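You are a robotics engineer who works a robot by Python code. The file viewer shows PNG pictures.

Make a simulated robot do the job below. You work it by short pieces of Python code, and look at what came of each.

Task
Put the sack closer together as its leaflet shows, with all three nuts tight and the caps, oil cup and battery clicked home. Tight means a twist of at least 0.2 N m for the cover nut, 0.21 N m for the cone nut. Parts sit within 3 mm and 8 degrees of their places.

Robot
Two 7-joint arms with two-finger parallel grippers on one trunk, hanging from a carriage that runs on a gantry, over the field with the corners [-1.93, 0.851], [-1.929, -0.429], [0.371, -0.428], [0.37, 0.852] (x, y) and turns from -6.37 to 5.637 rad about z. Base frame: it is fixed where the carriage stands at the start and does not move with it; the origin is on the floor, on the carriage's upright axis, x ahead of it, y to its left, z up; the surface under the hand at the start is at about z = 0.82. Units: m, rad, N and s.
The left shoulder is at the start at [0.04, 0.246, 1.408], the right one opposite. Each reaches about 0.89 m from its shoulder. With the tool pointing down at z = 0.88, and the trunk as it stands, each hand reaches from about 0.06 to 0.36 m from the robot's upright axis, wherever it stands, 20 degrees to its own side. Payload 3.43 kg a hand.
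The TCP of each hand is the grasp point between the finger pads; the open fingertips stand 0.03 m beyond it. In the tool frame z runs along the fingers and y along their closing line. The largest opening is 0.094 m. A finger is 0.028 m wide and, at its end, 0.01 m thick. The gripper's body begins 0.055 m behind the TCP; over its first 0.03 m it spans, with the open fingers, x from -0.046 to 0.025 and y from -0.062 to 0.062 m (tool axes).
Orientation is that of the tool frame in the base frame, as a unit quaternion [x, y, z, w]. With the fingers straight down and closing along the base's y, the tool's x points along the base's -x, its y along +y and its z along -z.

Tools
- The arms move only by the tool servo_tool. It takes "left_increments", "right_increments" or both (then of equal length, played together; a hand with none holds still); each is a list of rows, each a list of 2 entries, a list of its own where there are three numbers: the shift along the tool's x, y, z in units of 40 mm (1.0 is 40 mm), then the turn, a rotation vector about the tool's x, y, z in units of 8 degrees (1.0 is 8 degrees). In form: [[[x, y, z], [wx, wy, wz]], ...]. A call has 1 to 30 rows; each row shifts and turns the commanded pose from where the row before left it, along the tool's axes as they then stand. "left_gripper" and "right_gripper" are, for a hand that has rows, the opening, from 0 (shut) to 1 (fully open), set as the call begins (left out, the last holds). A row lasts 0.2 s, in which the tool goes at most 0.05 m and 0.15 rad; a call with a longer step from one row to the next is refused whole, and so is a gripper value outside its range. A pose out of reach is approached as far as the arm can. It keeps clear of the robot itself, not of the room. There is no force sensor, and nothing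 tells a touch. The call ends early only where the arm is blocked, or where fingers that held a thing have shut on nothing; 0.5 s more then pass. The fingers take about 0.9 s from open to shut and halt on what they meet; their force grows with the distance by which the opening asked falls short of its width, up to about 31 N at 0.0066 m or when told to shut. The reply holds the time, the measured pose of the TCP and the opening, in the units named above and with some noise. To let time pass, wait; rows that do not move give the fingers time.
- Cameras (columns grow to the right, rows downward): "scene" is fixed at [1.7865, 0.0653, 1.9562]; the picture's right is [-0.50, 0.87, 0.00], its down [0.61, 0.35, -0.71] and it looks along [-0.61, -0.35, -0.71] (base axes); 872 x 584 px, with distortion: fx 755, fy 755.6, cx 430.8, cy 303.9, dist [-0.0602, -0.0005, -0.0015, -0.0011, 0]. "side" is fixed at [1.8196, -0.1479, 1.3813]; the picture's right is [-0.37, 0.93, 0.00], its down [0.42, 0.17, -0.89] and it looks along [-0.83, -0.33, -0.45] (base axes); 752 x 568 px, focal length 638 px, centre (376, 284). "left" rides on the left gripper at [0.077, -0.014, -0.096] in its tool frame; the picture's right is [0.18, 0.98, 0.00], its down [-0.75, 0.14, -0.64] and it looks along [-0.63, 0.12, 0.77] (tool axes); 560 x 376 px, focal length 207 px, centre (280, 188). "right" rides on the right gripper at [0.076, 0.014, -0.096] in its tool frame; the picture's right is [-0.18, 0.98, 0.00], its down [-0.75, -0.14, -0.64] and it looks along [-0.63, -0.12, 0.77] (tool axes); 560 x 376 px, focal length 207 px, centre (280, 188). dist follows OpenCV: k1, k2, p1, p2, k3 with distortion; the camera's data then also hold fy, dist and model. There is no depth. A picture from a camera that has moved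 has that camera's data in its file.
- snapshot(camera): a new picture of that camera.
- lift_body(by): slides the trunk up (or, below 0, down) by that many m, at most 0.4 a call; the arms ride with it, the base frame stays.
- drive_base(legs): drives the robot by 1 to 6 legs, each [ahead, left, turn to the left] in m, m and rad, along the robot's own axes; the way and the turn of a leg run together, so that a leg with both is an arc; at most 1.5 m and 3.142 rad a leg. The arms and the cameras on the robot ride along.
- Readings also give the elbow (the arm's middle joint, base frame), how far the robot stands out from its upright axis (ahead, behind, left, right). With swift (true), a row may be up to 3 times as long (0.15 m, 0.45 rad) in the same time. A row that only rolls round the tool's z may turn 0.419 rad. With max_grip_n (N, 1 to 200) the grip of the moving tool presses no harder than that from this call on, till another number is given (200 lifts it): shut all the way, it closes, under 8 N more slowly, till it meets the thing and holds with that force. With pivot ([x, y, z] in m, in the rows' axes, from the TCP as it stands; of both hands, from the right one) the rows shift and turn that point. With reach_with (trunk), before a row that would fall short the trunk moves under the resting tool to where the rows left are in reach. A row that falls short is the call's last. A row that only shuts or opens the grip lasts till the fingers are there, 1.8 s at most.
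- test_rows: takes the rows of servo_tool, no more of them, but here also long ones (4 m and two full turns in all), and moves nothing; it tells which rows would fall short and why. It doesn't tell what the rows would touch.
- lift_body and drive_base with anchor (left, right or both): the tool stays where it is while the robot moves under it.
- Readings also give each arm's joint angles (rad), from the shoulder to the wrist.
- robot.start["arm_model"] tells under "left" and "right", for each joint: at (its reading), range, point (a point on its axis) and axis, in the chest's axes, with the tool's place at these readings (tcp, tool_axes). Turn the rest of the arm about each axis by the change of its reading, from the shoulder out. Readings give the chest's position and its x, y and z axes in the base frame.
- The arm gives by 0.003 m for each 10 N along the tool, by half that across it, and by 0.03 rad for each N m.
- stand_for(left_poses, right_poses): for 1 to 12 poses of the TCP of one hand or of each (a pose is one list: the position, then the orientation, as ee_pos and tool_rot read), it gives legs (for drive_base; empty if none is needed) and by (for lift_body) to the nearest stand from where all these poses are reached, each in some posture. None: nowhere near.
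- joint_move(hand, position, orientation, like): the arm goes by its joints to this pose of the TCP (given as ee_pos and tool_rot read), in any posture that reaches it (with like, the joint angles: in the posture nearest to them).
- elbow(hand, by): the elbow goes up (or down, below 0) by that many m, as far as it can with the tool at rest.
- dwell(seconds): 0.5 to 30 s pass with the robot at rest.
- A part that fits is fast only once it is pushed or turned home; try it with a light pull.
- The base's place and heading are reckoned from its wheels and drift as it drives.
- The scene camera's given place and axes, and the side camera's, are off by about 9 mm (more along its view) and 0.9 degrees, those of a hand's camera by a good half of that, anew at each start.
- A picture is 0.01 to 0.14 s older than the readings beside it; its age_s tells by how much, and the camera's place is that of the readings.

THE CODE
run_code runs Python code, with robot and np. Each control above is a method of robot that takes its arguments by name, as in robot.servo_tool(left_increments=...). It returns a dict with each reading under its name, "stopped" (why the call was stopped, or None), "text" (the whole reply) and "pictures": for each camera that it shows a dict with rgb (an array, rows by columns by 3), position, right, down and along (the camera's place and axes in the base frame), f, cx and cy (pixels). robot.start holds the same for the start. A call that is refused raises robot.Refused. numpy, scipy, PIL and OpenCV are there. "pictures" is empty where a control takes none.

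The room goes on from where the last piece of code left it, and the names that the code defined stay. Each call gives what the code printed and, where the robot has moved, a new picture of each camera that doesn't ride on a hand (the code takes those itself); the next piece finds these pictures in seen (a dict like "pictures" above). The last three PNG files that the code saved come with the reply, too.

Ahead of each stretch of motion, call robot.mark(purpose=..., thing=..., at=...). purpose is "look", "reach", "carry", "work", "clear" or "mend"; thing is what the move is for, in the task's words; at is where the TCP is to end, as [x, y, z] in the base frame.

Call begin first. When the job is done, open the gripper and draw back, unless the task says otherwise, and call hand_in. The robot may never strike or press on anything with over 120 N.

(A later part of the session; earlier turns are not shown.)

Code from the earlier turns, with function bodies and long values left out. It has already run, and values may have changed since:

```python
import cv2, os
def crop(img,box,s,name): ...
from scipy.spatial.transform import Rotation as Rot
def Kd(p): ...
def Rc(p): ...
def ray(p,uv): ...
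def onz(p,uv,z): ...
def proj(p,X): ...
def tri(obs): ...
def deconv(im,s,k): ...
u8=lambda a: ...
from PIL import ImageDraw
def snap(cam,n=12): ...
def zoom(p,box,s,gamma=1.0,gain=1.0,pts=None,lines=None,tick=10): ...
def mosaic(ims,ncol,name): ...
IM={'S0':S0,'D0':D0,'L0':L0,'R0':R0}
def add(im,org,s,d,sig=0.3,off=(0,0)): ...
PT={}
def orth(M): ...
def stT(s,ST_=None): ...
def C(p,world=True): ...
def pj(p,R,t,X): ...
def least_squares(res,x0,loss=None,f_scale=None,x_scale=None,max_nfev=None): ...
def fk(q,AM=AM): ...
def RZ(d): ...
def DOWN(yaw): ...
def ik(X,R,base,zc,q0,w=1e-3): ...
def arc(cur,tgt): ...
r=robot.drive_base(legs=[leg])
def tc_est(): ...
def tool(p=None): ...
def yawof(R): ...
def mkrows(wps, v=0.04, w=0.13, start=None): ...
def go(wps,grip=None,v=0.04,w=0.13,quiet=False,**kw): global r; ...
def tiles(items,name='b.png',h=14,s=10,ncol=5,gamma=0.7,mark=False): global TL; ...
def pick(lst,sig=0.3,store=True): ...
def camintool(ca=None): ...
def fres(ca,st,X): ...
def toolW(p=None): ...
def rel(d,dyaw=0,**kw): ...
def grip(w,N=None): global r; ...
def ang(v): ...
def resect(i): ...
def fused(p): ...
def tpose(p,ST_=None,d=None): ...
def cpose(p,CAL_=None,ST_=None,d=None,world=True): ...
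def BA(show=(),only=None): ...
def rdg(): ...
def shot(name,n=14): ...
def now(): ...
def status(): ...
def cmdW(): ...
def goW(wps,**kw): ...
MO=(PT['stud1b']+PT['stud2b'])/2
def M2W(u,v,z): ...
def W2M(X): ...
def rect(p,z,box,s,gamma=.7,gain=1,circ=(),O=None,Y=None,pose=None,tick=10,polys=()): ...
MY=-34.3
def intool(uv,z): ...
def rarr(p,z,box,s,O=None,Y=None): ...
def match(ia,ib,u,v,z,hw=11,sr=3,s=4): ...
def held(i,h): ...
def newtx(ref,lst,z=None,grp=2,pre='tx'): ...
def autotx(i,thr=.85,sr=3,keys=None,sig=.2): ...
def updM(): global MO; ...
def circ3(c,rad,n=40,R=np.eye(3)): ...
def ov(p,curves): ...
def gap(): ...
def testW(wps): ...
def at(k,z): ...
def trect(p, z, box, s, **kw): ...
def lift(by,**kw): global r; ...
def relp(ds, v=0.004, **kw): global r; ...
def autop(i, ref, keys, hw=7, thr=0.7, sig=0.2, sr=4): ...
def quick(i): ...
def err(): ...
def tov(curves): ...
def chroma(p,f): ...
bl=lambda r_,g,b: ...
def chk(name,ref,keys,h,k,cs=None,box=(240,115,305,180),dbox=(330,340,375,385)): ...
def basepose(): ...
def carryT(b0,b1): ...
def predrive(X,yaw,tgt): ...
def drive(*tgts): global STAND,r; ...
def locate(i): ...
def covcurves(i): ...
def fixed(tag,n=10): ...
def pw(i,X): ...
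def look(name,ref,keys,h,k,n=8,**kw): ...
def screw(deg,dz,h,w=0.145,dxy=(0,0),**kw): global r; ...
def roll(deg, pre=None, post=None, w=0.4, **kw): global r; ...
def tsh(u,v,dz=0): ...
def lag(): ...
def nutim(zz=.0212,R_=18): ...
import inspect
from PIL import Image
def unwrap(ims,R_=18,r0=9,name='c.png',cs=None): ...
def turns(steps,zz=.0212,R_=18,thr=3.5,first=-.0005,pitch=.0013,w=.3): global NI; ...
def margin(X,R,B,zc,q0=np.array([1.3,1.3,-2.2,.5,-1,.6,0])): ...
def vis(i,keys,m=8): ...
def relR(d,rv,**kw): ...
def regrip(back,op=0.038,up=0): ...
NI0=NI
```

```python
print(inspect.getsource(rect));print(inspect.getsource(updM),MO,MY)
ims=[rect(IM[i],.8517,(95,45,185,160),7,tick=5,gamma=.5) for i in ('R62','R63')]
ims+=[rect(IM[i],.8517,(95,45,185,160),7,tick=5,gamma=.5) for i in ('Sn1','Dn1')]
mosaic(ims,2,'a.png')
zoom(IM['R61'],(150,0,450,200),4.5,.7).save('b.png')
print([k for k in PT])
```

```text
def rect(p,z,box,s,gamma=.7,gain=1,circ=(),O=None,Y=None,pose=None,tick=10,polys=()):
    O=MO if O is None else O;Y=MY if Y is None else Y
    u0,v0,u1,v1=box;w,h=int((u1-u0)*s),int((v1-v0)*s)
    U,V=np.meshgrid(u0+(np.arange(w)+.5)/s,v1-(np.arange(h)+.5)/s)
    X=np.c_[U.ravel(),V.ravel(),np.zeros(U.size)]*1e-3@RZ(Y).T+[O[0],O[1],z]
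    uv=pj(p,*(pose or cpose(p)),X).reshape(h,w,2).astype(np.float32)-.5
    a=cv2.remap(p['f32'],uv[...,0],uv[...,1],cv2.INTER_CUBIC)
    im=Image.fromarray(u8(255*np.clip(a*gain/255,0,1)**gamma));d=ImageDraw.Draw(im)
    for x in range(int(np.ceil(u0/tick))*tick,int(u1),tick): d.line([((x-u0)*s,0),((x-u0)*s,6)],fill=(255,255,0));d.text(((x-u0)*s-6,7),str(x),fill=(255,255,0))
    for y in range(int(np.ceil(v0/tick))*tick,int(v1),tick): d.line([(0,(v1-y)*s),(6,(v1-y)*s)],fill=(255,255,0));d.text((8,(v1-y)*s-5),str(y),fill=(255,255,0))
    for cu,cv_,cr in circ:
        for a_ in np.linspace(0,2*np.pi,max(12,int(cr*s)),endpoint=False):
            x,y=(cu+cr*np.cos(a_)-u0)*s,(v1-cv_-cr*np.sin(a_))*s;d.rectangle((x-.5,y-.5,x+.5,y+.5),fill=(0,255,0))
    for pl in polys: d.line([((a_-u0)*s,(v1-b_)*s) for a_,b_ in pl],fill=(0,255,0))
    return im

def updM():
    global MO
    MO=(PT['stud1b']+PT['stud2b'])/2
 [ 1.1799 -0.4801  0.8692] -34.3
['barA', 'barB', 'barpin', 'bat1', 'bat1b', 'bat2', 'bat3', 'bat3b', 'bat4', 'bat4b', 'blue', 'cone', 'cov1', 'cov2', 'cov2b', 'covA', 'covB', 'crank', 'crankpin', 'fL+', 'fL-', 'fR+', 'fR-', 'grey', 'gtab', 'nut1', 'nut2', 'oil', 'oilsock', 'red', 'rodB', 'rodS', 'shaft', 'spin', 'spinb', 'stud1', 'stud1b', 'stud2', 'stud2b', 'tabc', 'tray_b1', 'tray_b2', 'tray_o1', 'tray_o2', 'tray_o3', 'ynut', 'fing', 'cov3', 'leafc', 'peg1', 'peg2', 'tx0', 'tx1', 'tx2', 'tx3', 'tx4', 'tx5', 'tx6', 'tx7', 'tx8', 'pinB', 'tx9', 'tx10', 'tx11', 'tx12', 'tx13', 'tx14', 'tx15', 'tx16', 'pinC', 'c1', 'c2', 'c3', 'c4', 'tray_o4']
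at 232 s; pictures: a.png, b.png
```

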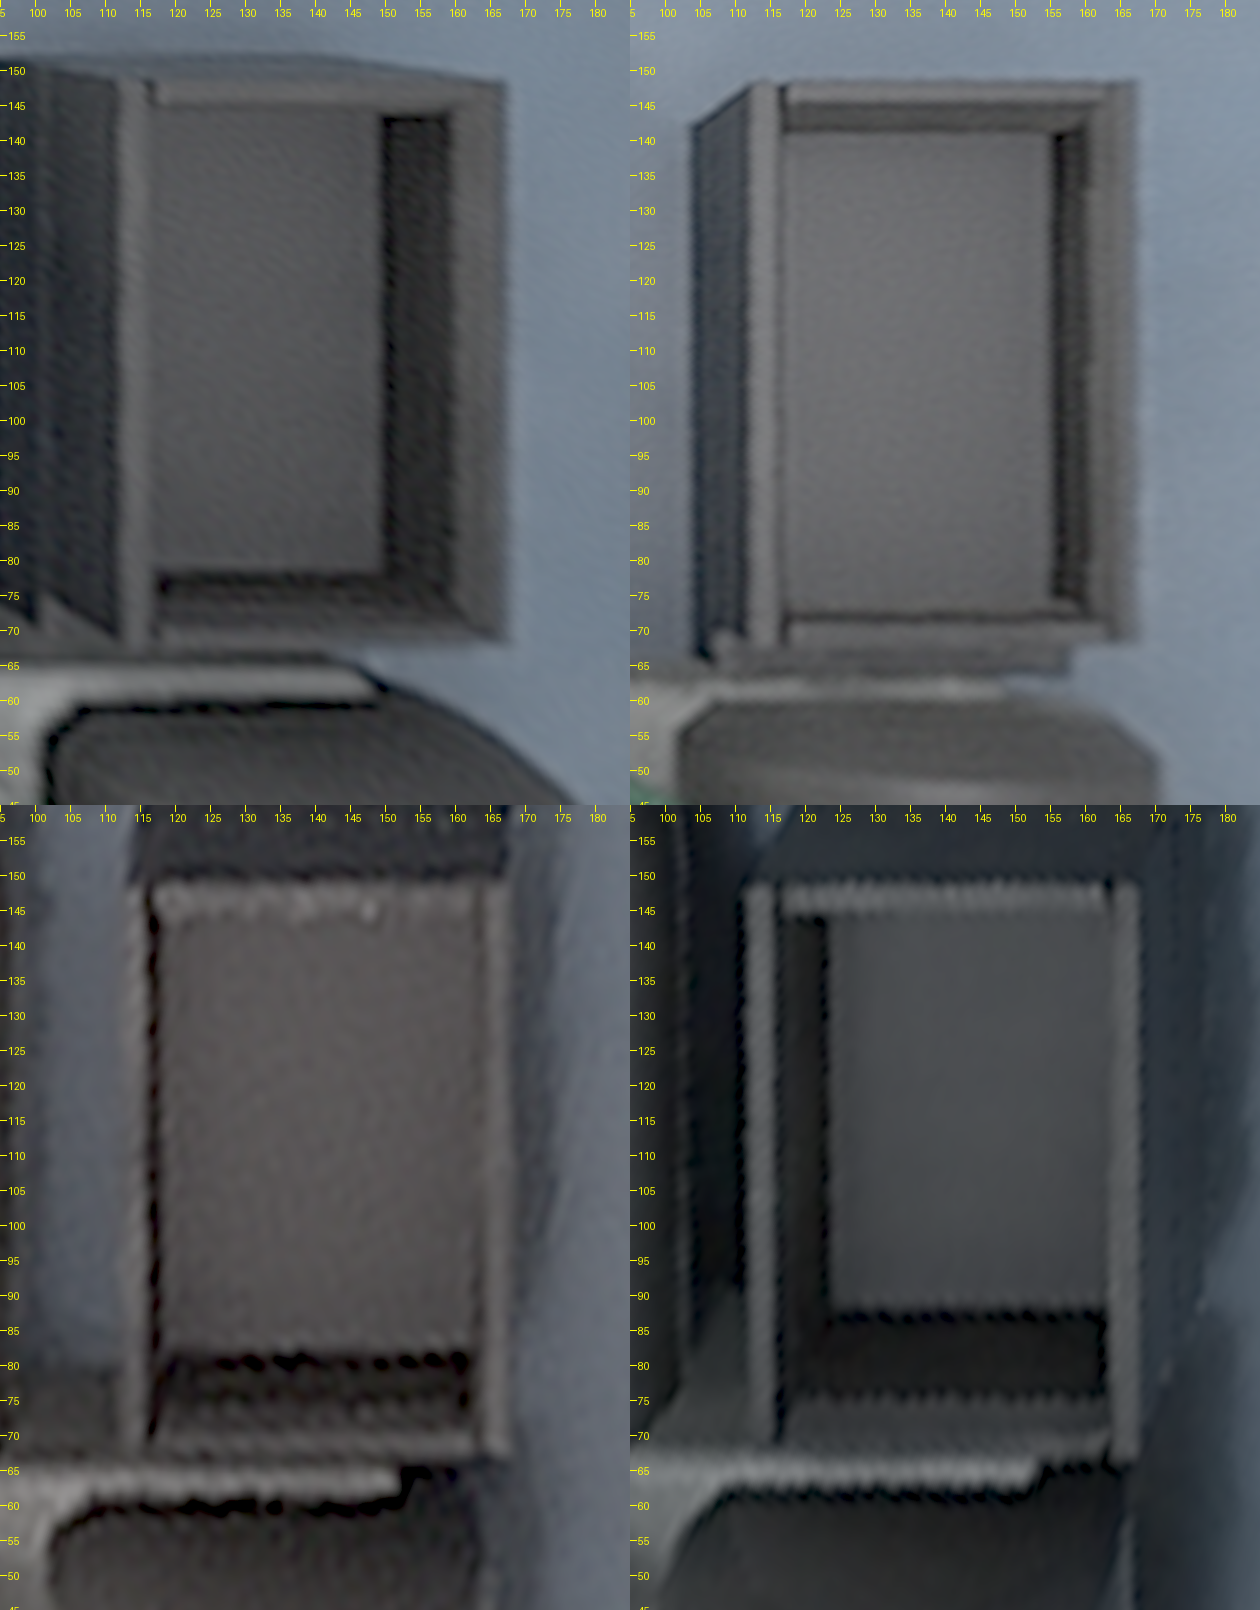

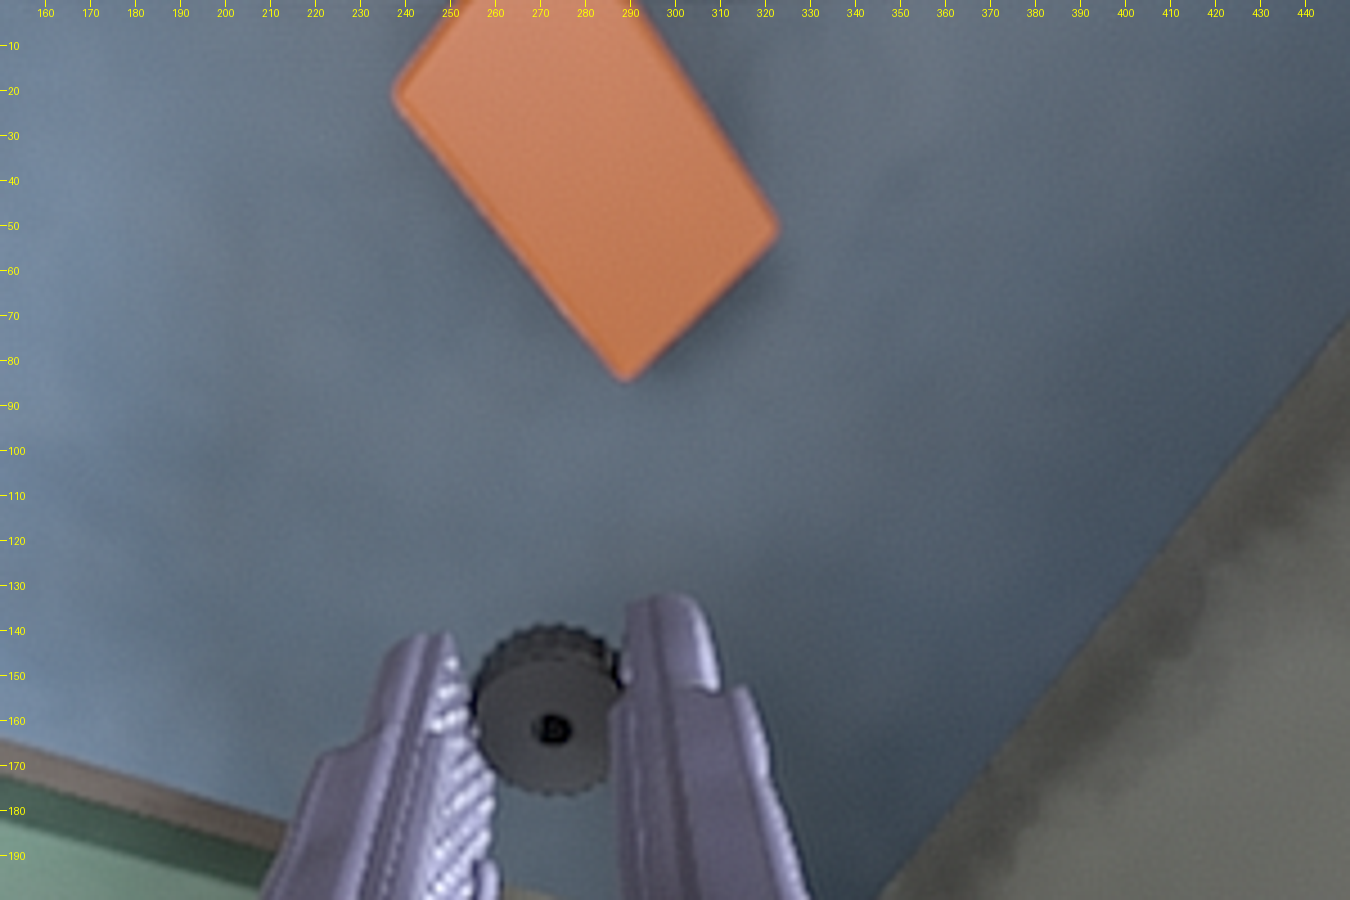

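```python
for i in ('R62','R63','Sn1','Dn1'):
    c=C(IM[i]);t=cpose(IM[i])[1];print(i,np.round(W2M(t),3) if np.ndim(t)==1 else None)
def LEAN(yaw,th):
    # tool x (camera side) points to yaw; the wrist leans away from the camera side by th
    return DOWN(yaw)@Rot.from_euler('y',th,degrees=True).as_matrix()
print(LEAN(55.7,30)[:,2])
TC=M2W(139.9,108.3,.84);print(TC)
def tcpfor(R,zc=.872,back=.018,off=0):
    xh=R[:,0]*[1,1,0];xh/=np.linalg.norm(xh)
    return at(TC,zc)-R[:,2]*back+xh*off
qn=np.array(r['right_joint angles'])
for nm,yaw,ths in (('A',55.7,(20,25,30,35)),('B',325.7,(10,15,20,25))):
    for th in ths:
        R=LEAN(yaw,th);X=tcpfor(R);q0=qn.copy();q0[6]=-1.9 if nm=='A' else -.3
        print(nm,th,X.round(3),[[round(margin(X,R,(.368,-.42,hd),zc,q0),3) for zc in (1.14,1.18,1.22,1.26)] for hd in (75,83)])
```

```text
R62 [-72.428 184.339 225.304]
R63 [ 29.898  97.05  211.131]
Sn1 [ 200.465  798.777 1089.418]
Dn1 [345.357 641.818 517.492]
[ 0.2818  0.413  -0.866 ]
[ 1.3565 -0.4694  0.84  ]
A 20 [ 1.353 -0.475  0.889] [[-0.006, -0.012, -0.02, -0.03], [-0.012, -0.02, -0.035, -0.056]]
A 25 [ 1.352 -0.476  0.888] [[0.0, -0.005, -0.014, -0.024], [-0.005, -0.015, -0.03, -0.052]]
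A 30 [ 1.351 -0.477  0.888] [[0.007, 0.0, -0.009, -0.02], [0.0, -0.011, -0.027, -0.047]]
A 35 [ 1.351 -0.478  0.887] [[0.011, 0.005, -0.005, -0.017], [0.003, -0.007, -0.023, -0.042]]
B 10 [ 1.354 -0.468  0.89 ] [[-0.06, -0.047, -0.03, -0.034], [-0.049, -0.016, -0.023, -0.033]]
B 15 [ 1.353 -0.467  0.889] [[-0.041, -0.029, -0.02, -0.021], [-0.026, -0.002, -0.009, -0.018]]
B 20 [ 1.351 -0.466  0.889] [[-0.023, -0.013, -0.007, -0.01], [-0.005, 0.012, 0.005, -0.005]]
B 25 [ 1.35  -0.465  0.888] [[-0.06, -0.06, 0.003, -0.001], [0.012, 0.024, 0.017, 0.007]]
at 232 s; pictures: none, as the robot has not moved
```

```python
def prect(p,O,e1,e2,box,s,pose=None,gamma=.5,tick=5,polys=()):
    u0,v0,u1,v1=box;w,h=int((u1-u0)*s),int((v1-v0)*s)
    U,V=np.meshgrid(u0+(np.arange(w)+.5)/s,v1-(np.arange(h)+.5)/s)
    X=np.array(O)+1e-3*(U.reshape(-1,1)*np.array(e1)+V.reshape(-1,1)*np.array(e2))
    uv=pj(p,*(pose or cpose(p)),X).reshape(h,w,2).astype(np.float32)-.5
    a=cv2.remap(p['f32'],uv[...,0],uv[...,1],cv2.INTER_CUBIC)
    im=Image.fromarray(u8(255*np.clip(a/255,0,1)**gamma));d=ImageDraw.Draw(im)
    for x in range(int(np.ceil(u0/tick))*tick,int(u1),tick): d.line([((x-u0)*s,0),((x-u0)*s,6)],fill=(255,255,0));d.text(((x-u0)*s-6,7),str(x),fill=(255,255,0))
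    for y in range(int(np.ceil(v0/tick))*tick,int(v1),tick): d.line([(0,(v1-y)*s),(6,(v1-y)*s)],fill=(255,255,0));d.text((8,(v1-y)*s-5),str(y),fill=(255,255,0))
    for pl in polys: d.line([((a_-u0)*s,(v1-b_)*s) for a_,b_ in pl],fill=(0,255,0))
    return im
eu,ev,ez=RZ(MY)[:,0],RZ(MY)[:,1],np.array([0,0,1.])
mosaic([prect(IM[i],M2W(0,56,0),eu,ez,(90,820,180,900),7) for i in ('R62','R63','Sn1','Dn1')],2,'a.png')
mosaic([prect(IM[i],(.014,0,0),(0,1,0),(0,0,-1),(-55,-40,55,50),7,pose=camintool()) for i in ('R59','R62')],2,'b.png')
mosaic([rect(IM[i],.8637,(-45,-50,45,50),7,O=(.6865,-.66),Y=-26,tick=5) for i in ('R61','Sn1')],2,'c.png')
```

```text
at 232 s; pictures: a.png, b.png, c.png
```

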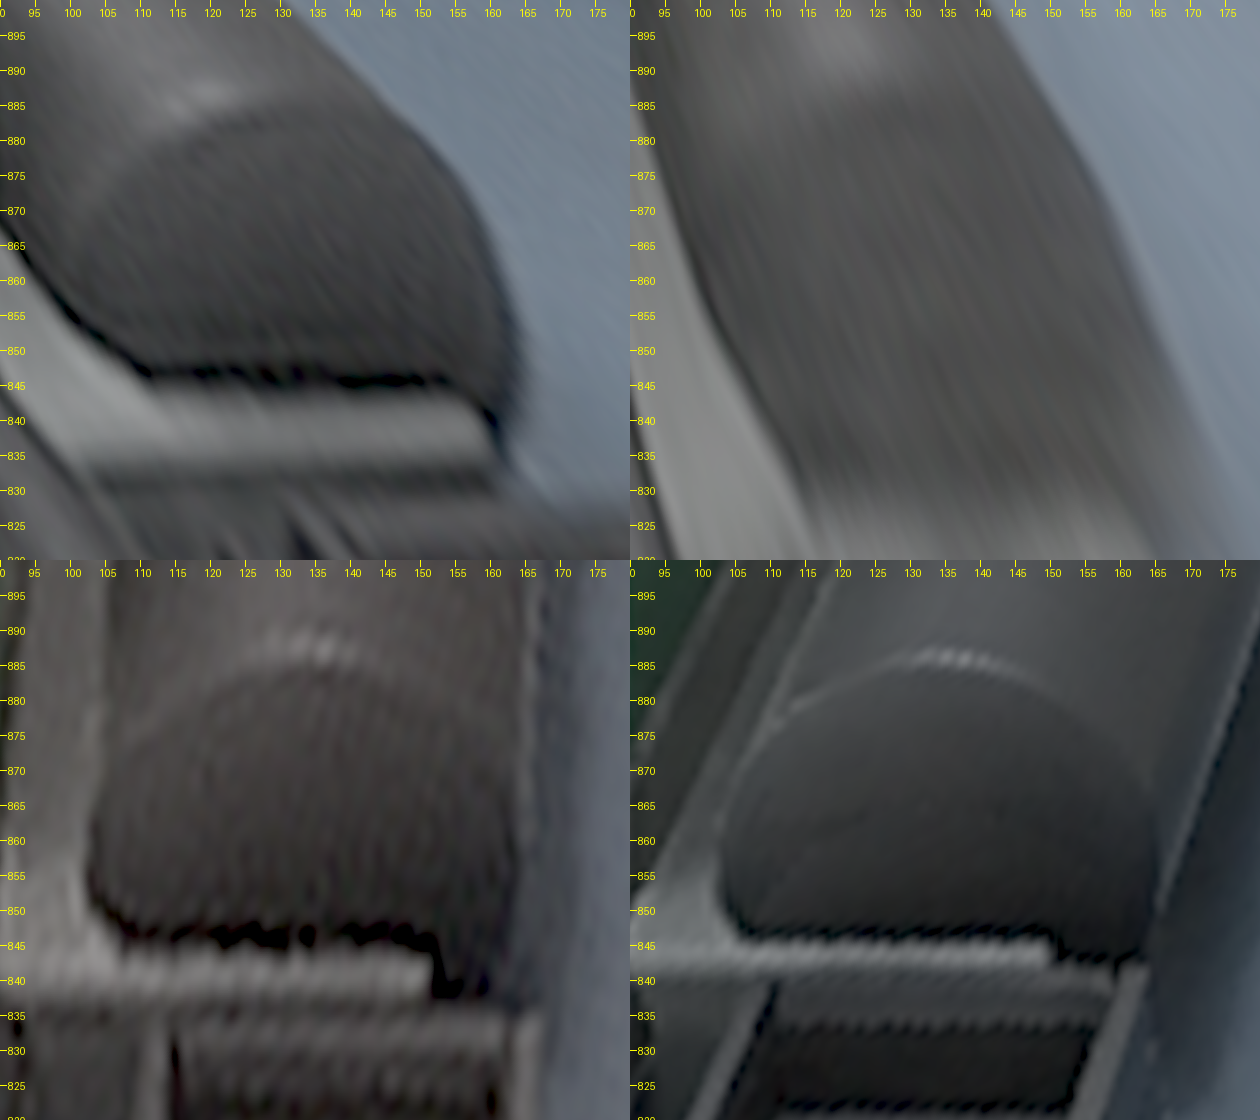

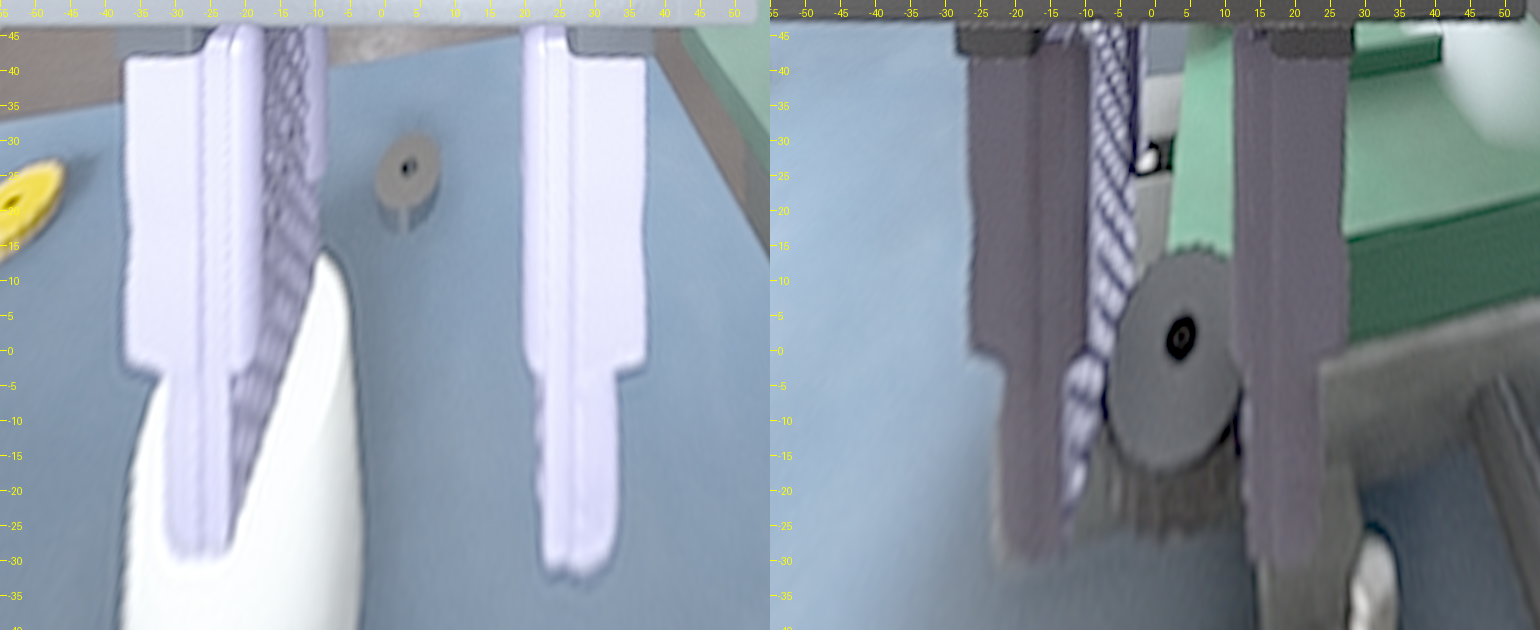

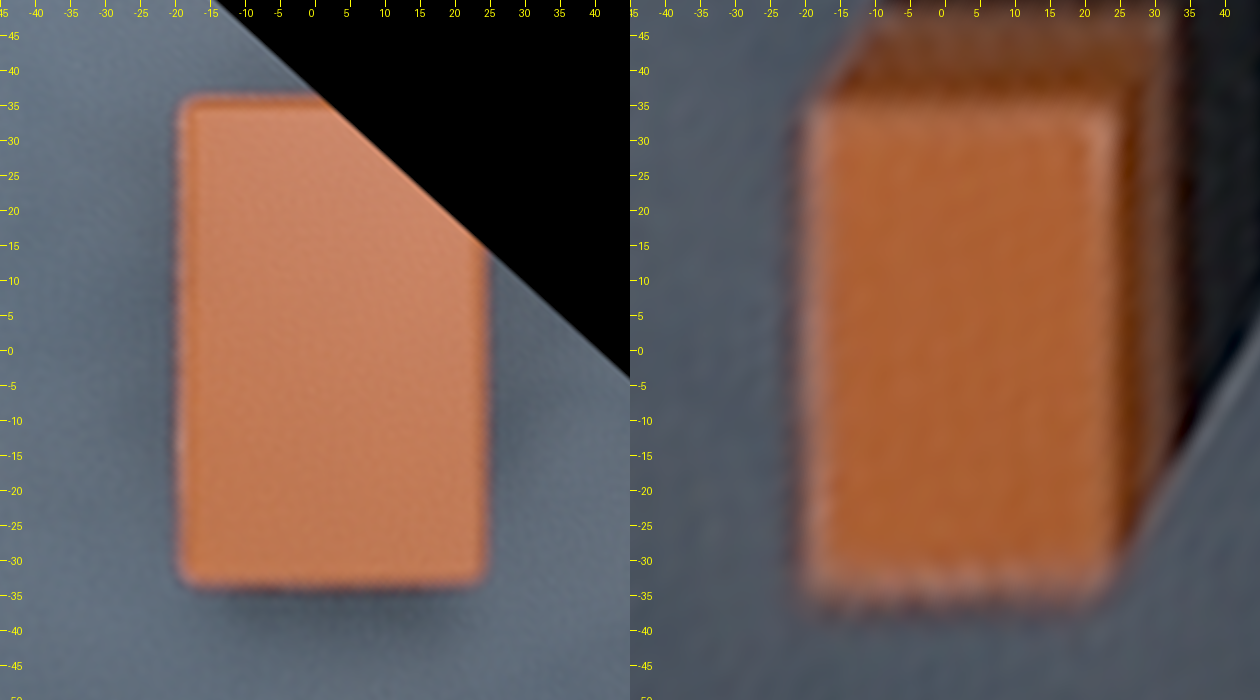

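```python
def tcpB(cen,R,ztop,dep=.014,off=.005):
    xh=R[:,0]*[1,1,0];xh/=np.linalg.norm(xh)
    return at(cen,ztop-dep)+xh*off-R[:,2]*.0305
q0=qn.copy();q0[6]=-.3
for th in (25,30):
    R=LEAN(325.7,th);X=tcpB(TC,R,.883);print(th,X)
    for y in (-.42,-.39):
        for hd in (79,83,87):
            print('  ',y,hd,[[round(margin(X+[0,0,dz],R,(.367,y,hd),zc,q0),3) for dz in (0,.03)] for zc in (1.18,1.2,1.22,1.25)])
R=LEAN(325.7,28);X=tcpB(TC,R,.883)
print(ik(X,R,(.367,-.40,83),1.2,q0))
q_=Rot.from_matrix(R).as_quat().tolist()
print(robot.stand_for(right_poses=[list(map(float,X+[.005,0,dz]))+q_ for dz in (-.005,.03)])['text'])
print(PT['gtab'],PT['tabc'])
```

```text
25 [ 1.35   -0.465   0.8966]
   -0.42 79 [[-0.06, -0.047], [0.012, -0.034], [0.013, 0.011], [0.009, 0.013]]
   -0.42 83 [[0.024, 0.012], [0.022, 0.025], [0.018, 0.023], [0.011, 0.018]]
   -0.42 87 [[0.024, 0.029], [0.021, 0.025], [0.017, 0.022], [0.009, 0.017]]
   -0.39 79 [[0.017, -0.06], [0.02, 0.013], [0.017, 0.019], [0.01, 0.017]]
   -0.39 83 [[0.024, 0.028], [0.021, 0.026], [0.018, 0.023], [0.01, 0.018]]
   -0.39 87 [[0.021, 0.026], [0.019, 0.023], [0.014, 0.019], [0.008, 0.014]]
30 [ 1.348  -0.4637  0.8954]
   -0.42 79 [[0.022, 0.018], [0.024, 0.021], [0.023, 0.023], [0.019, 0.023]]
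   -0.42 83 [[0.036, 0.029], [0.033, 0.035], [0.03, 0.035], [0.022, 0.03]]
   -0.42 87 [[0.037, 0.042], [0.033, 0.038], [0.029, 0.035], [0.021, 0.029]]
   -0.39 79 [[0.029, 0.022], [0.03, 0.028], [0.028, 0.03], [0.022, 0.028]]
   -0.39 83 [[0.037, 0.041], [0.034, 0.038], [0.03, 0.036], [0.022, 0.03]]
   -0.39 87 [[0.035, 0.041], [0.032, 0.037], [0.028, 0.034], [0.02, 0.028]]
(array([ 0.8434,  1.3677, -1.8462,  0.0462, -0.9205,  0.5417, -0.419 ]), np.float64(4.097968767239493e-05), array([[ 0.5438, -0.3814,  1.2   ],
       [ 0.6162, -0.3903,  1.2   ],
       [ 0.7169, -0.3873,  1.1864],
       [ 0.9478, -0.3631,  1.1286],
       [ 1.2315, -0.3643,  1.1055],
       [ 1.2751, -0.4139,  1.0637],
       [ 1.2965, -0.4285,  1.0151]]))
legs: [[0.0196, 0.0017, 0.0]]
by: -0.2
[ 0.4196 -0.3097  0.8201] [ 0.4596 -0.3092  0.8211]
at 232 s; pictures: scene, side
```

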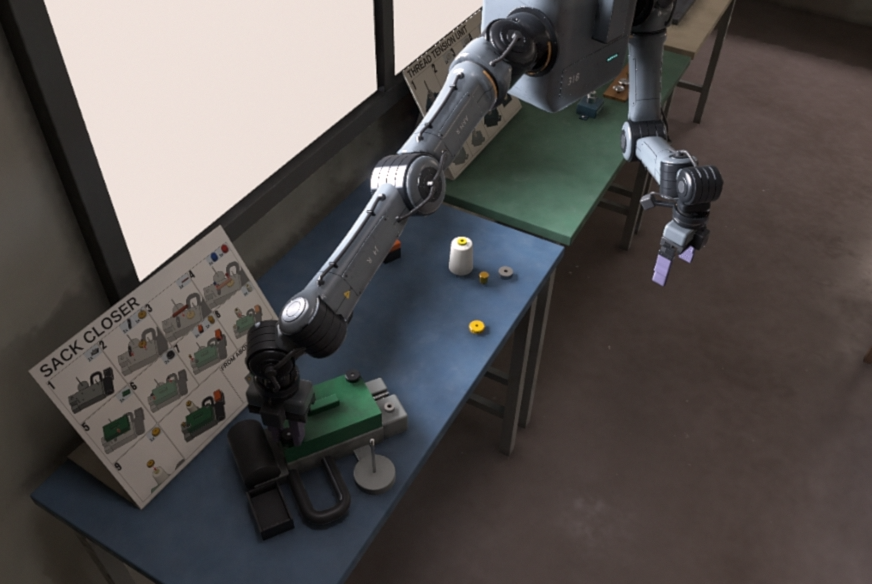

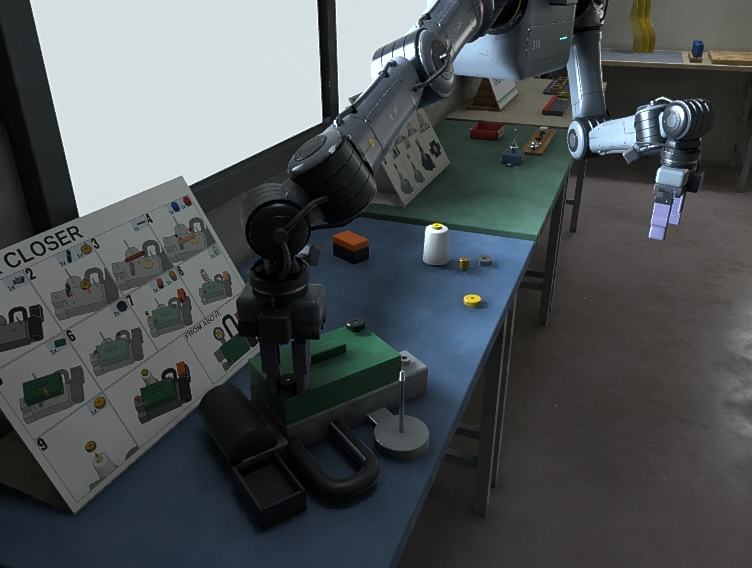

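```python
BC=np.array([.6894,-.6598,.8637]);RB=LEAN(334,30);XB=tcpB(BC,RB,.8637);BB=(-.07,-.28,50)
q,e,pts=ik(XB,RB,BB,1.324,np.array([1.15,1.5,-1.75,1.3,-.9,0,-.5]));print(q,e,pts[3])
Xp,Rp=predrive(at(XB,1.0)+[-.01,.02,0],LEAN(285,15),BB);print(Xp)
c0=cmdW()[0]
robot.mark(purpose='clear',thing='cover nut',at=[float(x) for x in Xp])
grip(.044)
goW([(c0+[0,0,.02],DOWN(212)),(Xp,Rp)],v=.02,w=.14,grip=.06)
p=shot('R67')
robot.mark(purpose='reach',thing='battery',at=[float(x) for x in XB])
drive(BB)
p=shot('R68');fixed('n2')
mosaic([zoom(IM[i],(0,0,560,300),2.5,.6,tick=50) for i in ('R67','R68')],1,'a.png')
```

```text
[ 1.0278  1.737  -1.9697  1.4052 -0.4065 -0.2464 -0.4908] 6.379848576324505e-06 [ 0.3847 -0.6484  1.3278]
[ 1.1879 -0.4319  1.    ]
t 232.9 W [ 1.2605 -0.4909  0.943 ] yaw 195.44 err mm [-2.4 -0.   0.1] mrad [ 7.5  0.7 -8.9] fkd [ 0.4 -1.6  0.3] grip 0.0444 
   q [0.983, 1.297, -2.136, 0.22, -0.888, 1.002, 1.965] elb [0.947, -0.4436, 1.247] chest z 1.3244   {"right joints allow a turn about the tool's z of": [1.047, -5.061]}
t 236.6 W [ 1.1855 -0.4323  1.0003] yaw 309.21 err mm [-2.5 -0.3  0.3] mrad [ 8.1 -1.3 -7.6] fkd [ 1.  -1.   0.6] grip 0.0604 
   q [1.429, 1.752, -1.689, 1.248, -1.358, -0.15, 0.127] elb [0.9369, -0.5627, 1.3256] chest z 1.324   {"right joints allow a turn about the tool's z of": [2.793, -3.142]}
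base [-0.0665 -0.2797] 49.8 left [0.2201, -0.0133, 0.9316]
t 239.6 W [ 0.6688 -0.6377  1.    ] yaw 284.12 err mm [-2.9  0.3  0. ] mrad [  7.1  -5.2 -10.1] fkd [1.6 0.7 0.3] grip 0.0604 
   q [1.429, 1.751, -1.689, 1.248, -1.358, -0.15, 0.129] elb [0.3861, -0.6501, 1.3253] chest z 1.3238   {}
at 240 s; pictures: scene, side, a.png
```

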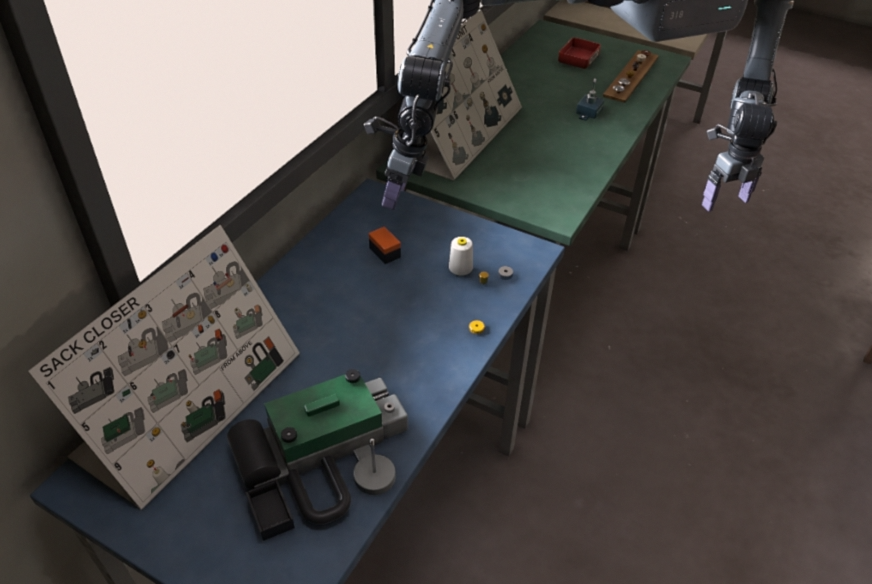

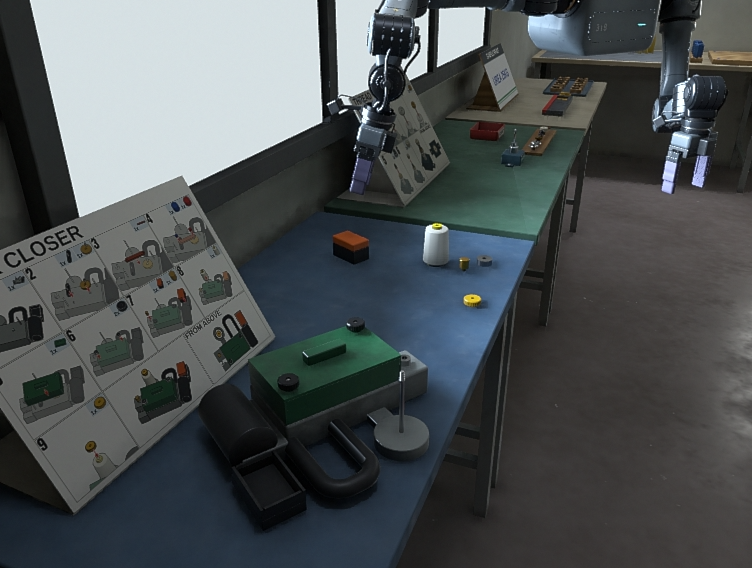

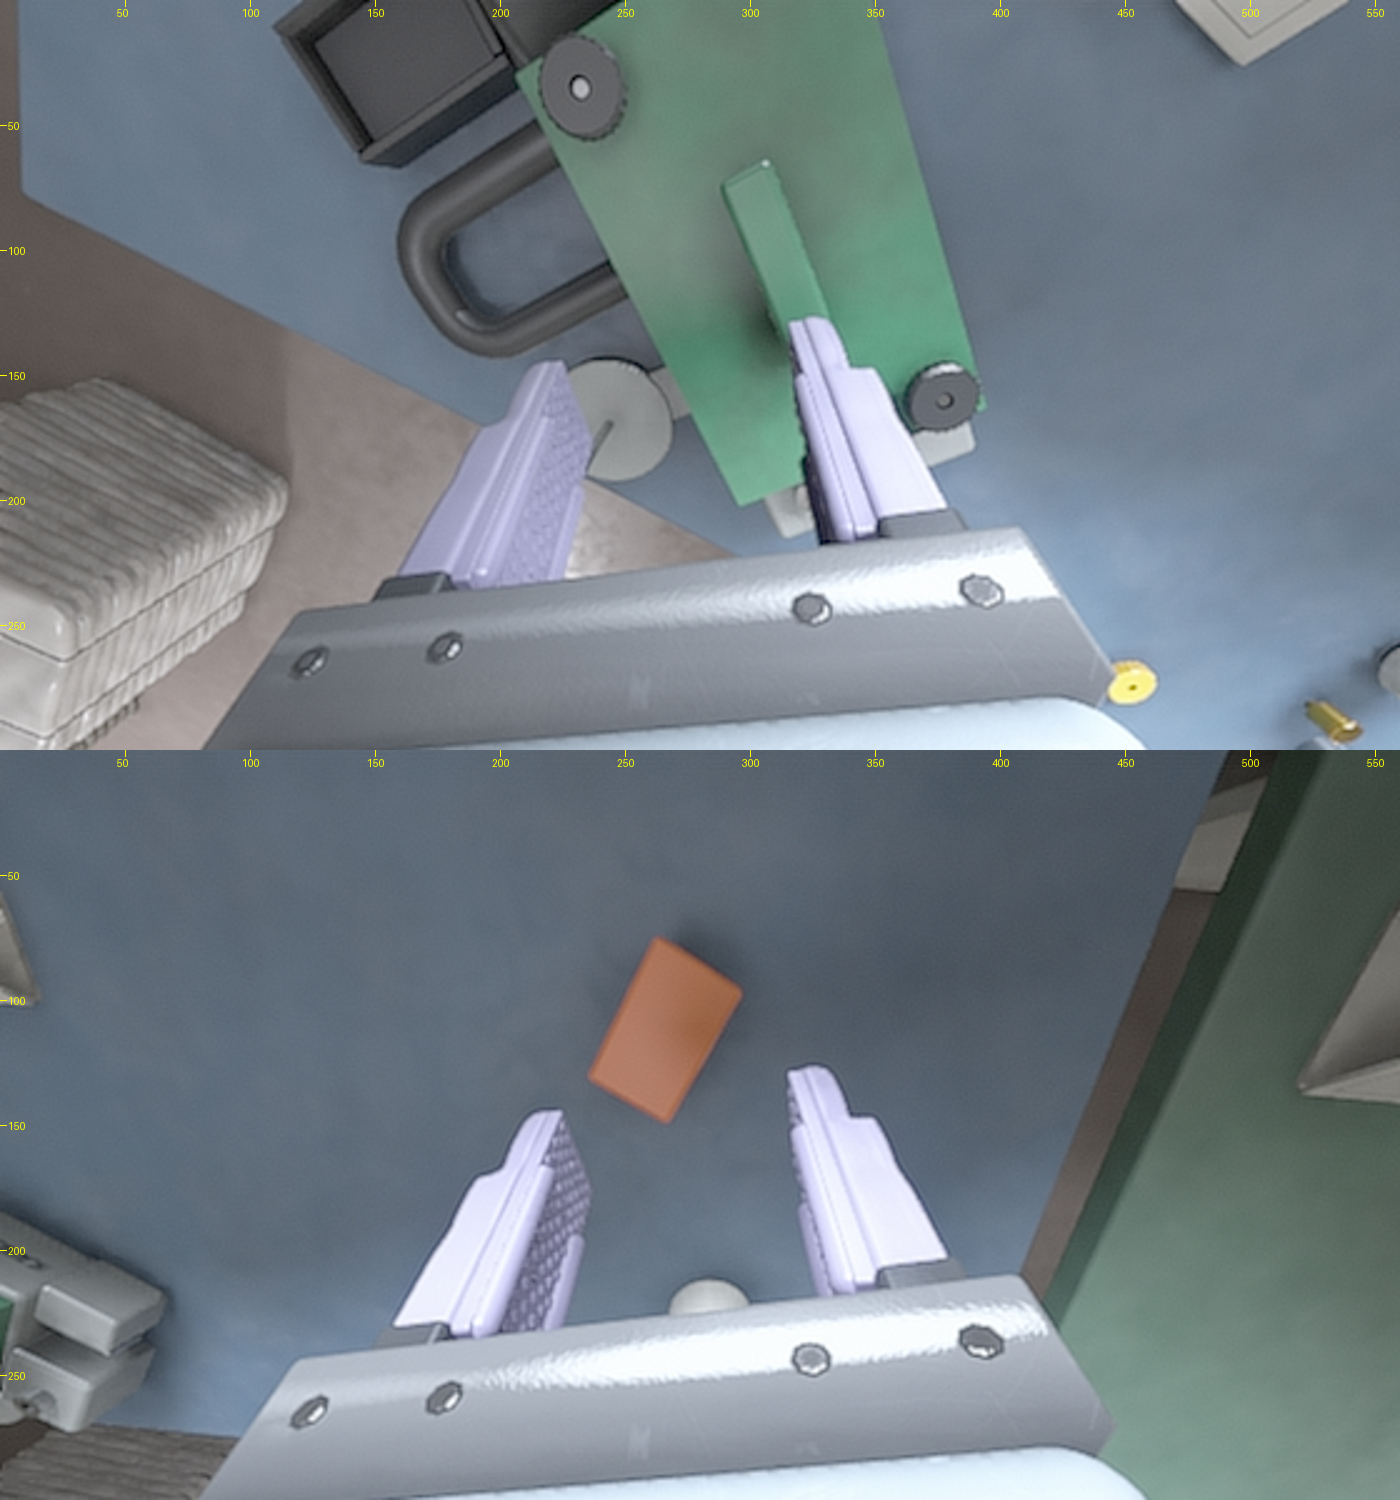

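```python
goW([(XB+[0.002,0,.038],RB)],v=.03,w=.14,grip=.094)
p=shot('R69')
mosaic([rect(IM[i],.8637,(-35,-50,35,50),7,O=BC,Y=-26,tick=5) for i in ('R61','R68','R69')],3,'c.png')
zoom(p,(0,0,560,300),2.5,.6,tick=50).save('a.png')
tiles([('R67',k) for k in ('c1','c3','c4','stud1','stud2','leafc','tray_o1','tray_o2','ynut','oil')]+[('R68','leafc'),('R68','oilsock')],mark=True)
```

```text
t 241.6 W [ 0.6799 -0.6549  0.9147] yaw 333.41 err mm [-2.2  0.4  0.6] mrad [ 7.9 -6.5 -4.5] fkd [ 1.2  0.1 -0.4] grip 0.0943 
   q [1.229, 1.854, -1.977, 1.487, -0.546, -0.288, -0.592] elb [0.3593, -0.6753, 1.3355] chest z 1.3229   {"right joints allow a turn about the tool's z of": [4.712, -2.618]}
at 242 s; pictures: scene, side, c.png, a.png, b.png
```

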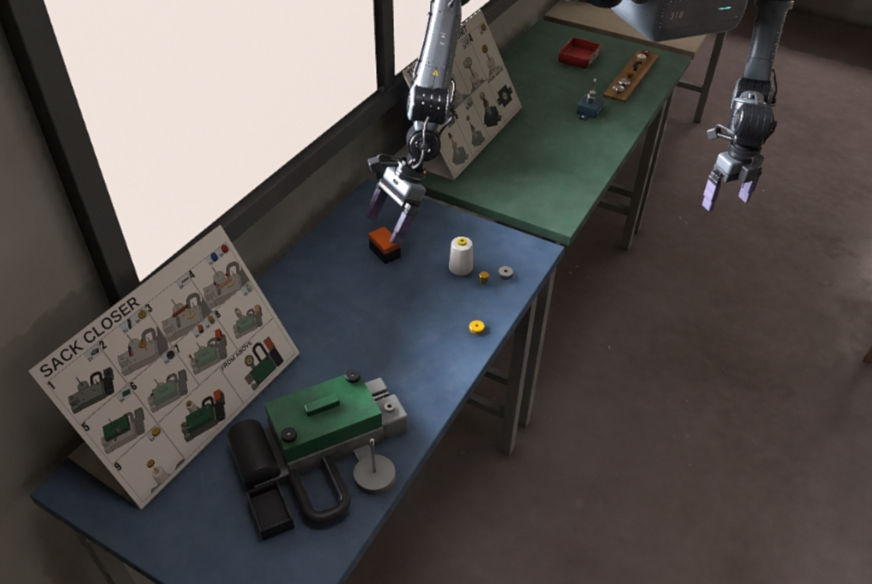

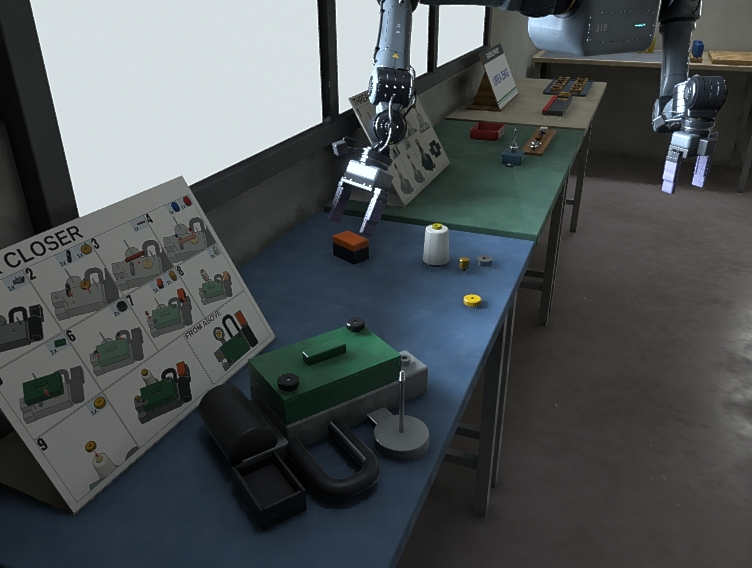

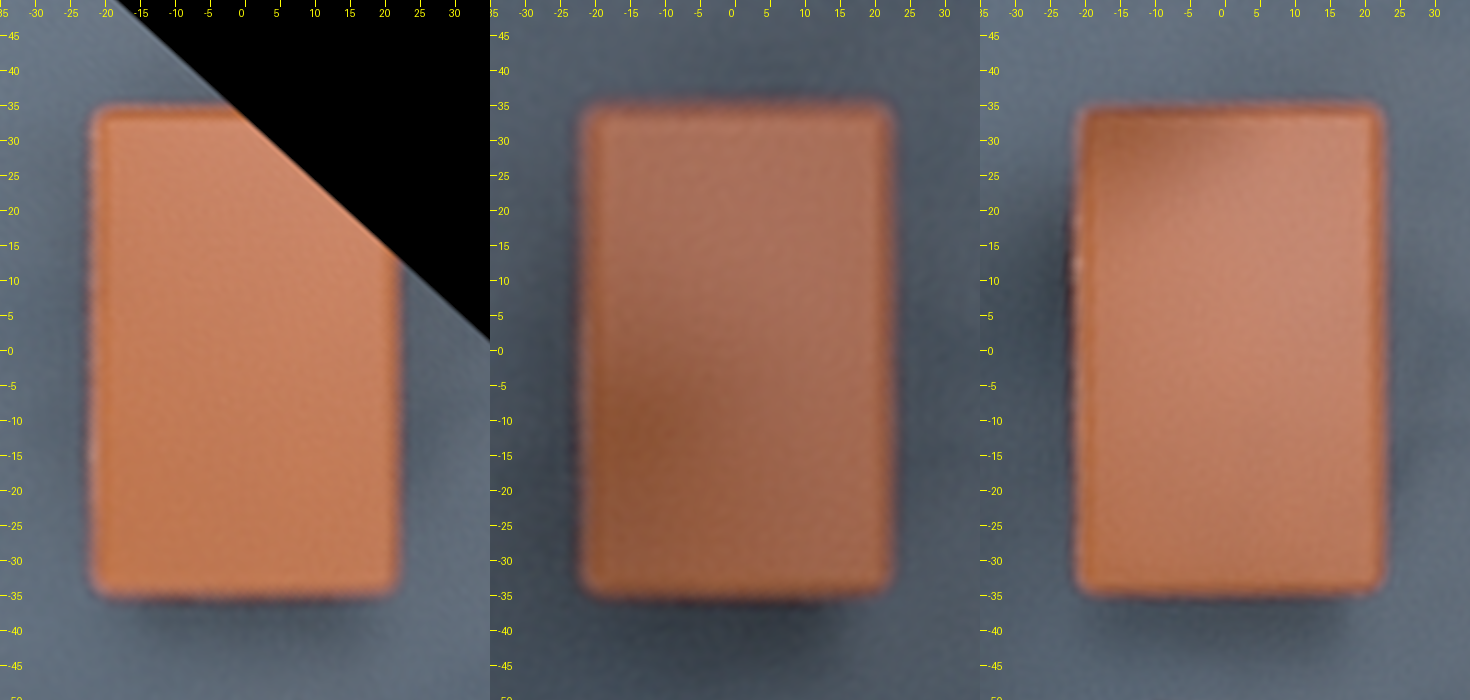

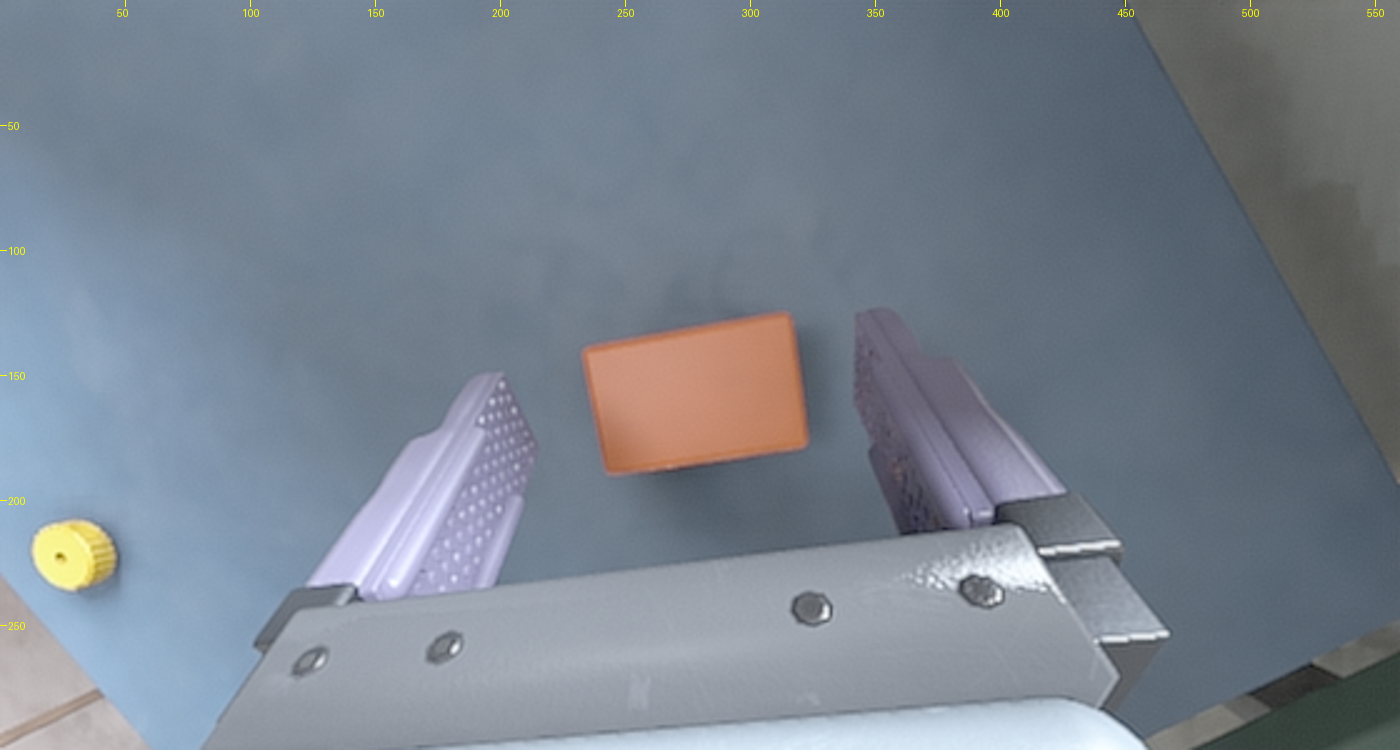

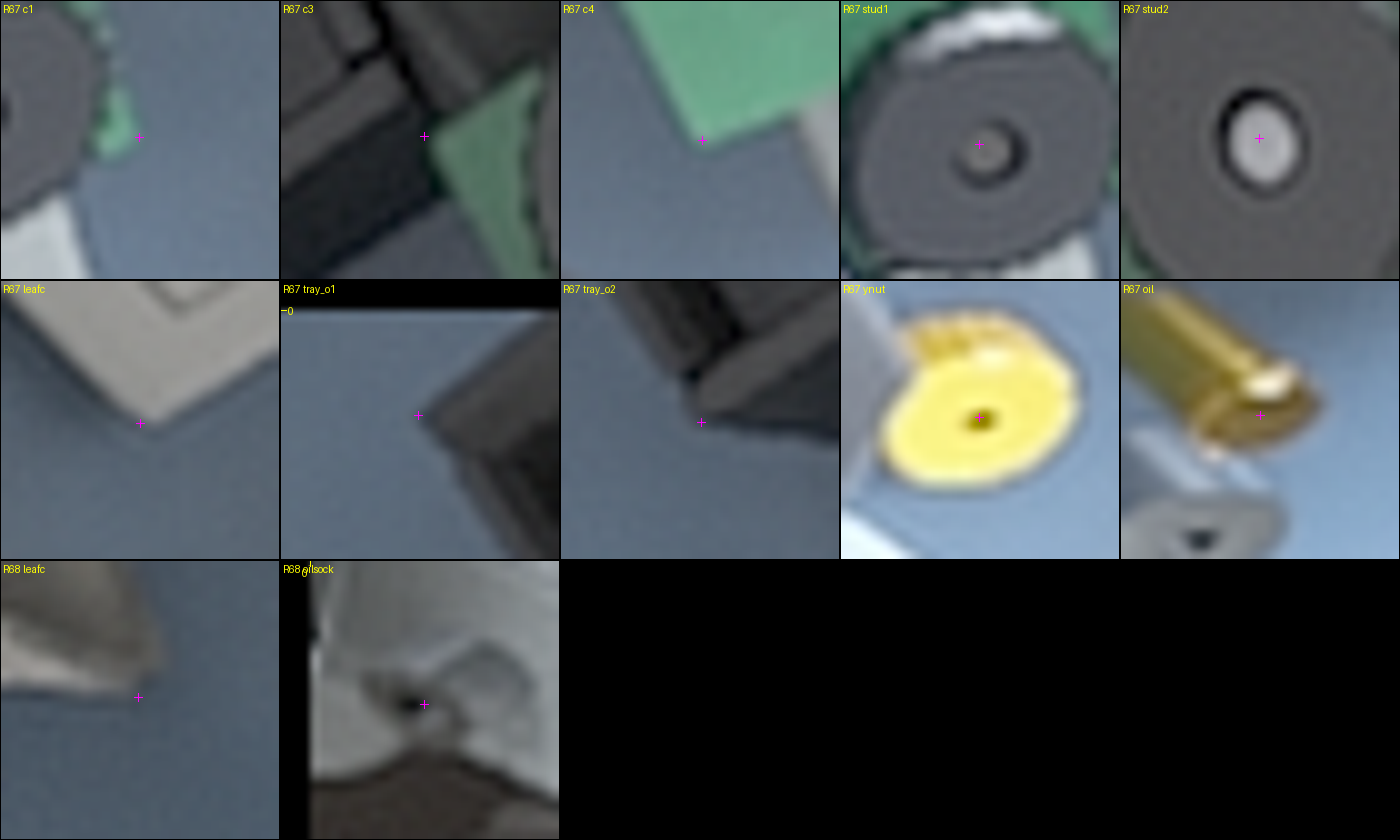

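```python
pick([(139,147,.5),(428,143),(703,149),(984,153),(1263,142),(146,426),(416,416),(699,416,.5),(980,420),(1258,420,.6),(138,693,.8),(413,704,.5)])
quick('R67')
p=IM['R69'];t,R=tpose(p);e=t-cmdW()[0];er=Rot.from_matrix(R@cmdW()[1].T).as_rotvec()
BC2=BC+RZ(-26)@[.0007,0,0]
goW([(tcpB(BC2,RB,.8637,dep=.0145)-.9*e,Rot.from_rotvec(-.8*er).as_matrix()@RB)],v=.015)
p=shot('R70',6)
grip(0)
p=shot('R71')
mosaic([rect(IM[i],.8637,(-35,-50,35,50),7,O=BC,Y=-26,tick=5) for i in ('R70','R71')],3,'c.png')
```

```text
R67 n 10 rms 0.26 d [ 0.5 -0.3 -0.5  0.6  0.6  0.8]
t 242.7 W [ 0.6803 -0.6549  0.875 ] yaw 333.65 err mm [-2.5  1.1 -0. ] mrad [ 9.5 -4.  -8.4] fkd [ 1.5 -0.3 -0.1] grip 0.0943 
   q [1.189, 1.749, -2.086, 1.403, -0.435, -0.258, -0.524] elb [0.3781, -0.6548, 1.32] chest z 1.3229   {"right joints allow a turn about the tool's z of": [4.887, -2.618]}
t 244.2 W [ 0.6809 -0.654   0.8767] yaw 333.66 err mm [-1.9  2.   1.6] mrad [ 7.6 -4.7 -9. ] fkd [ 0.6 -1.5 -0.4] grip 0.0697 
   q [1.189, 1.752, -2.08, 1.407, -0.442, -0.262, -0.525] elb [0.38, -0.6526, 1.322] chest z 1.3229   {"right joints allow a turn about the tool's z of": [4.887, -2.618]}
at 244 s; pictures: scene, side, c.png
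```

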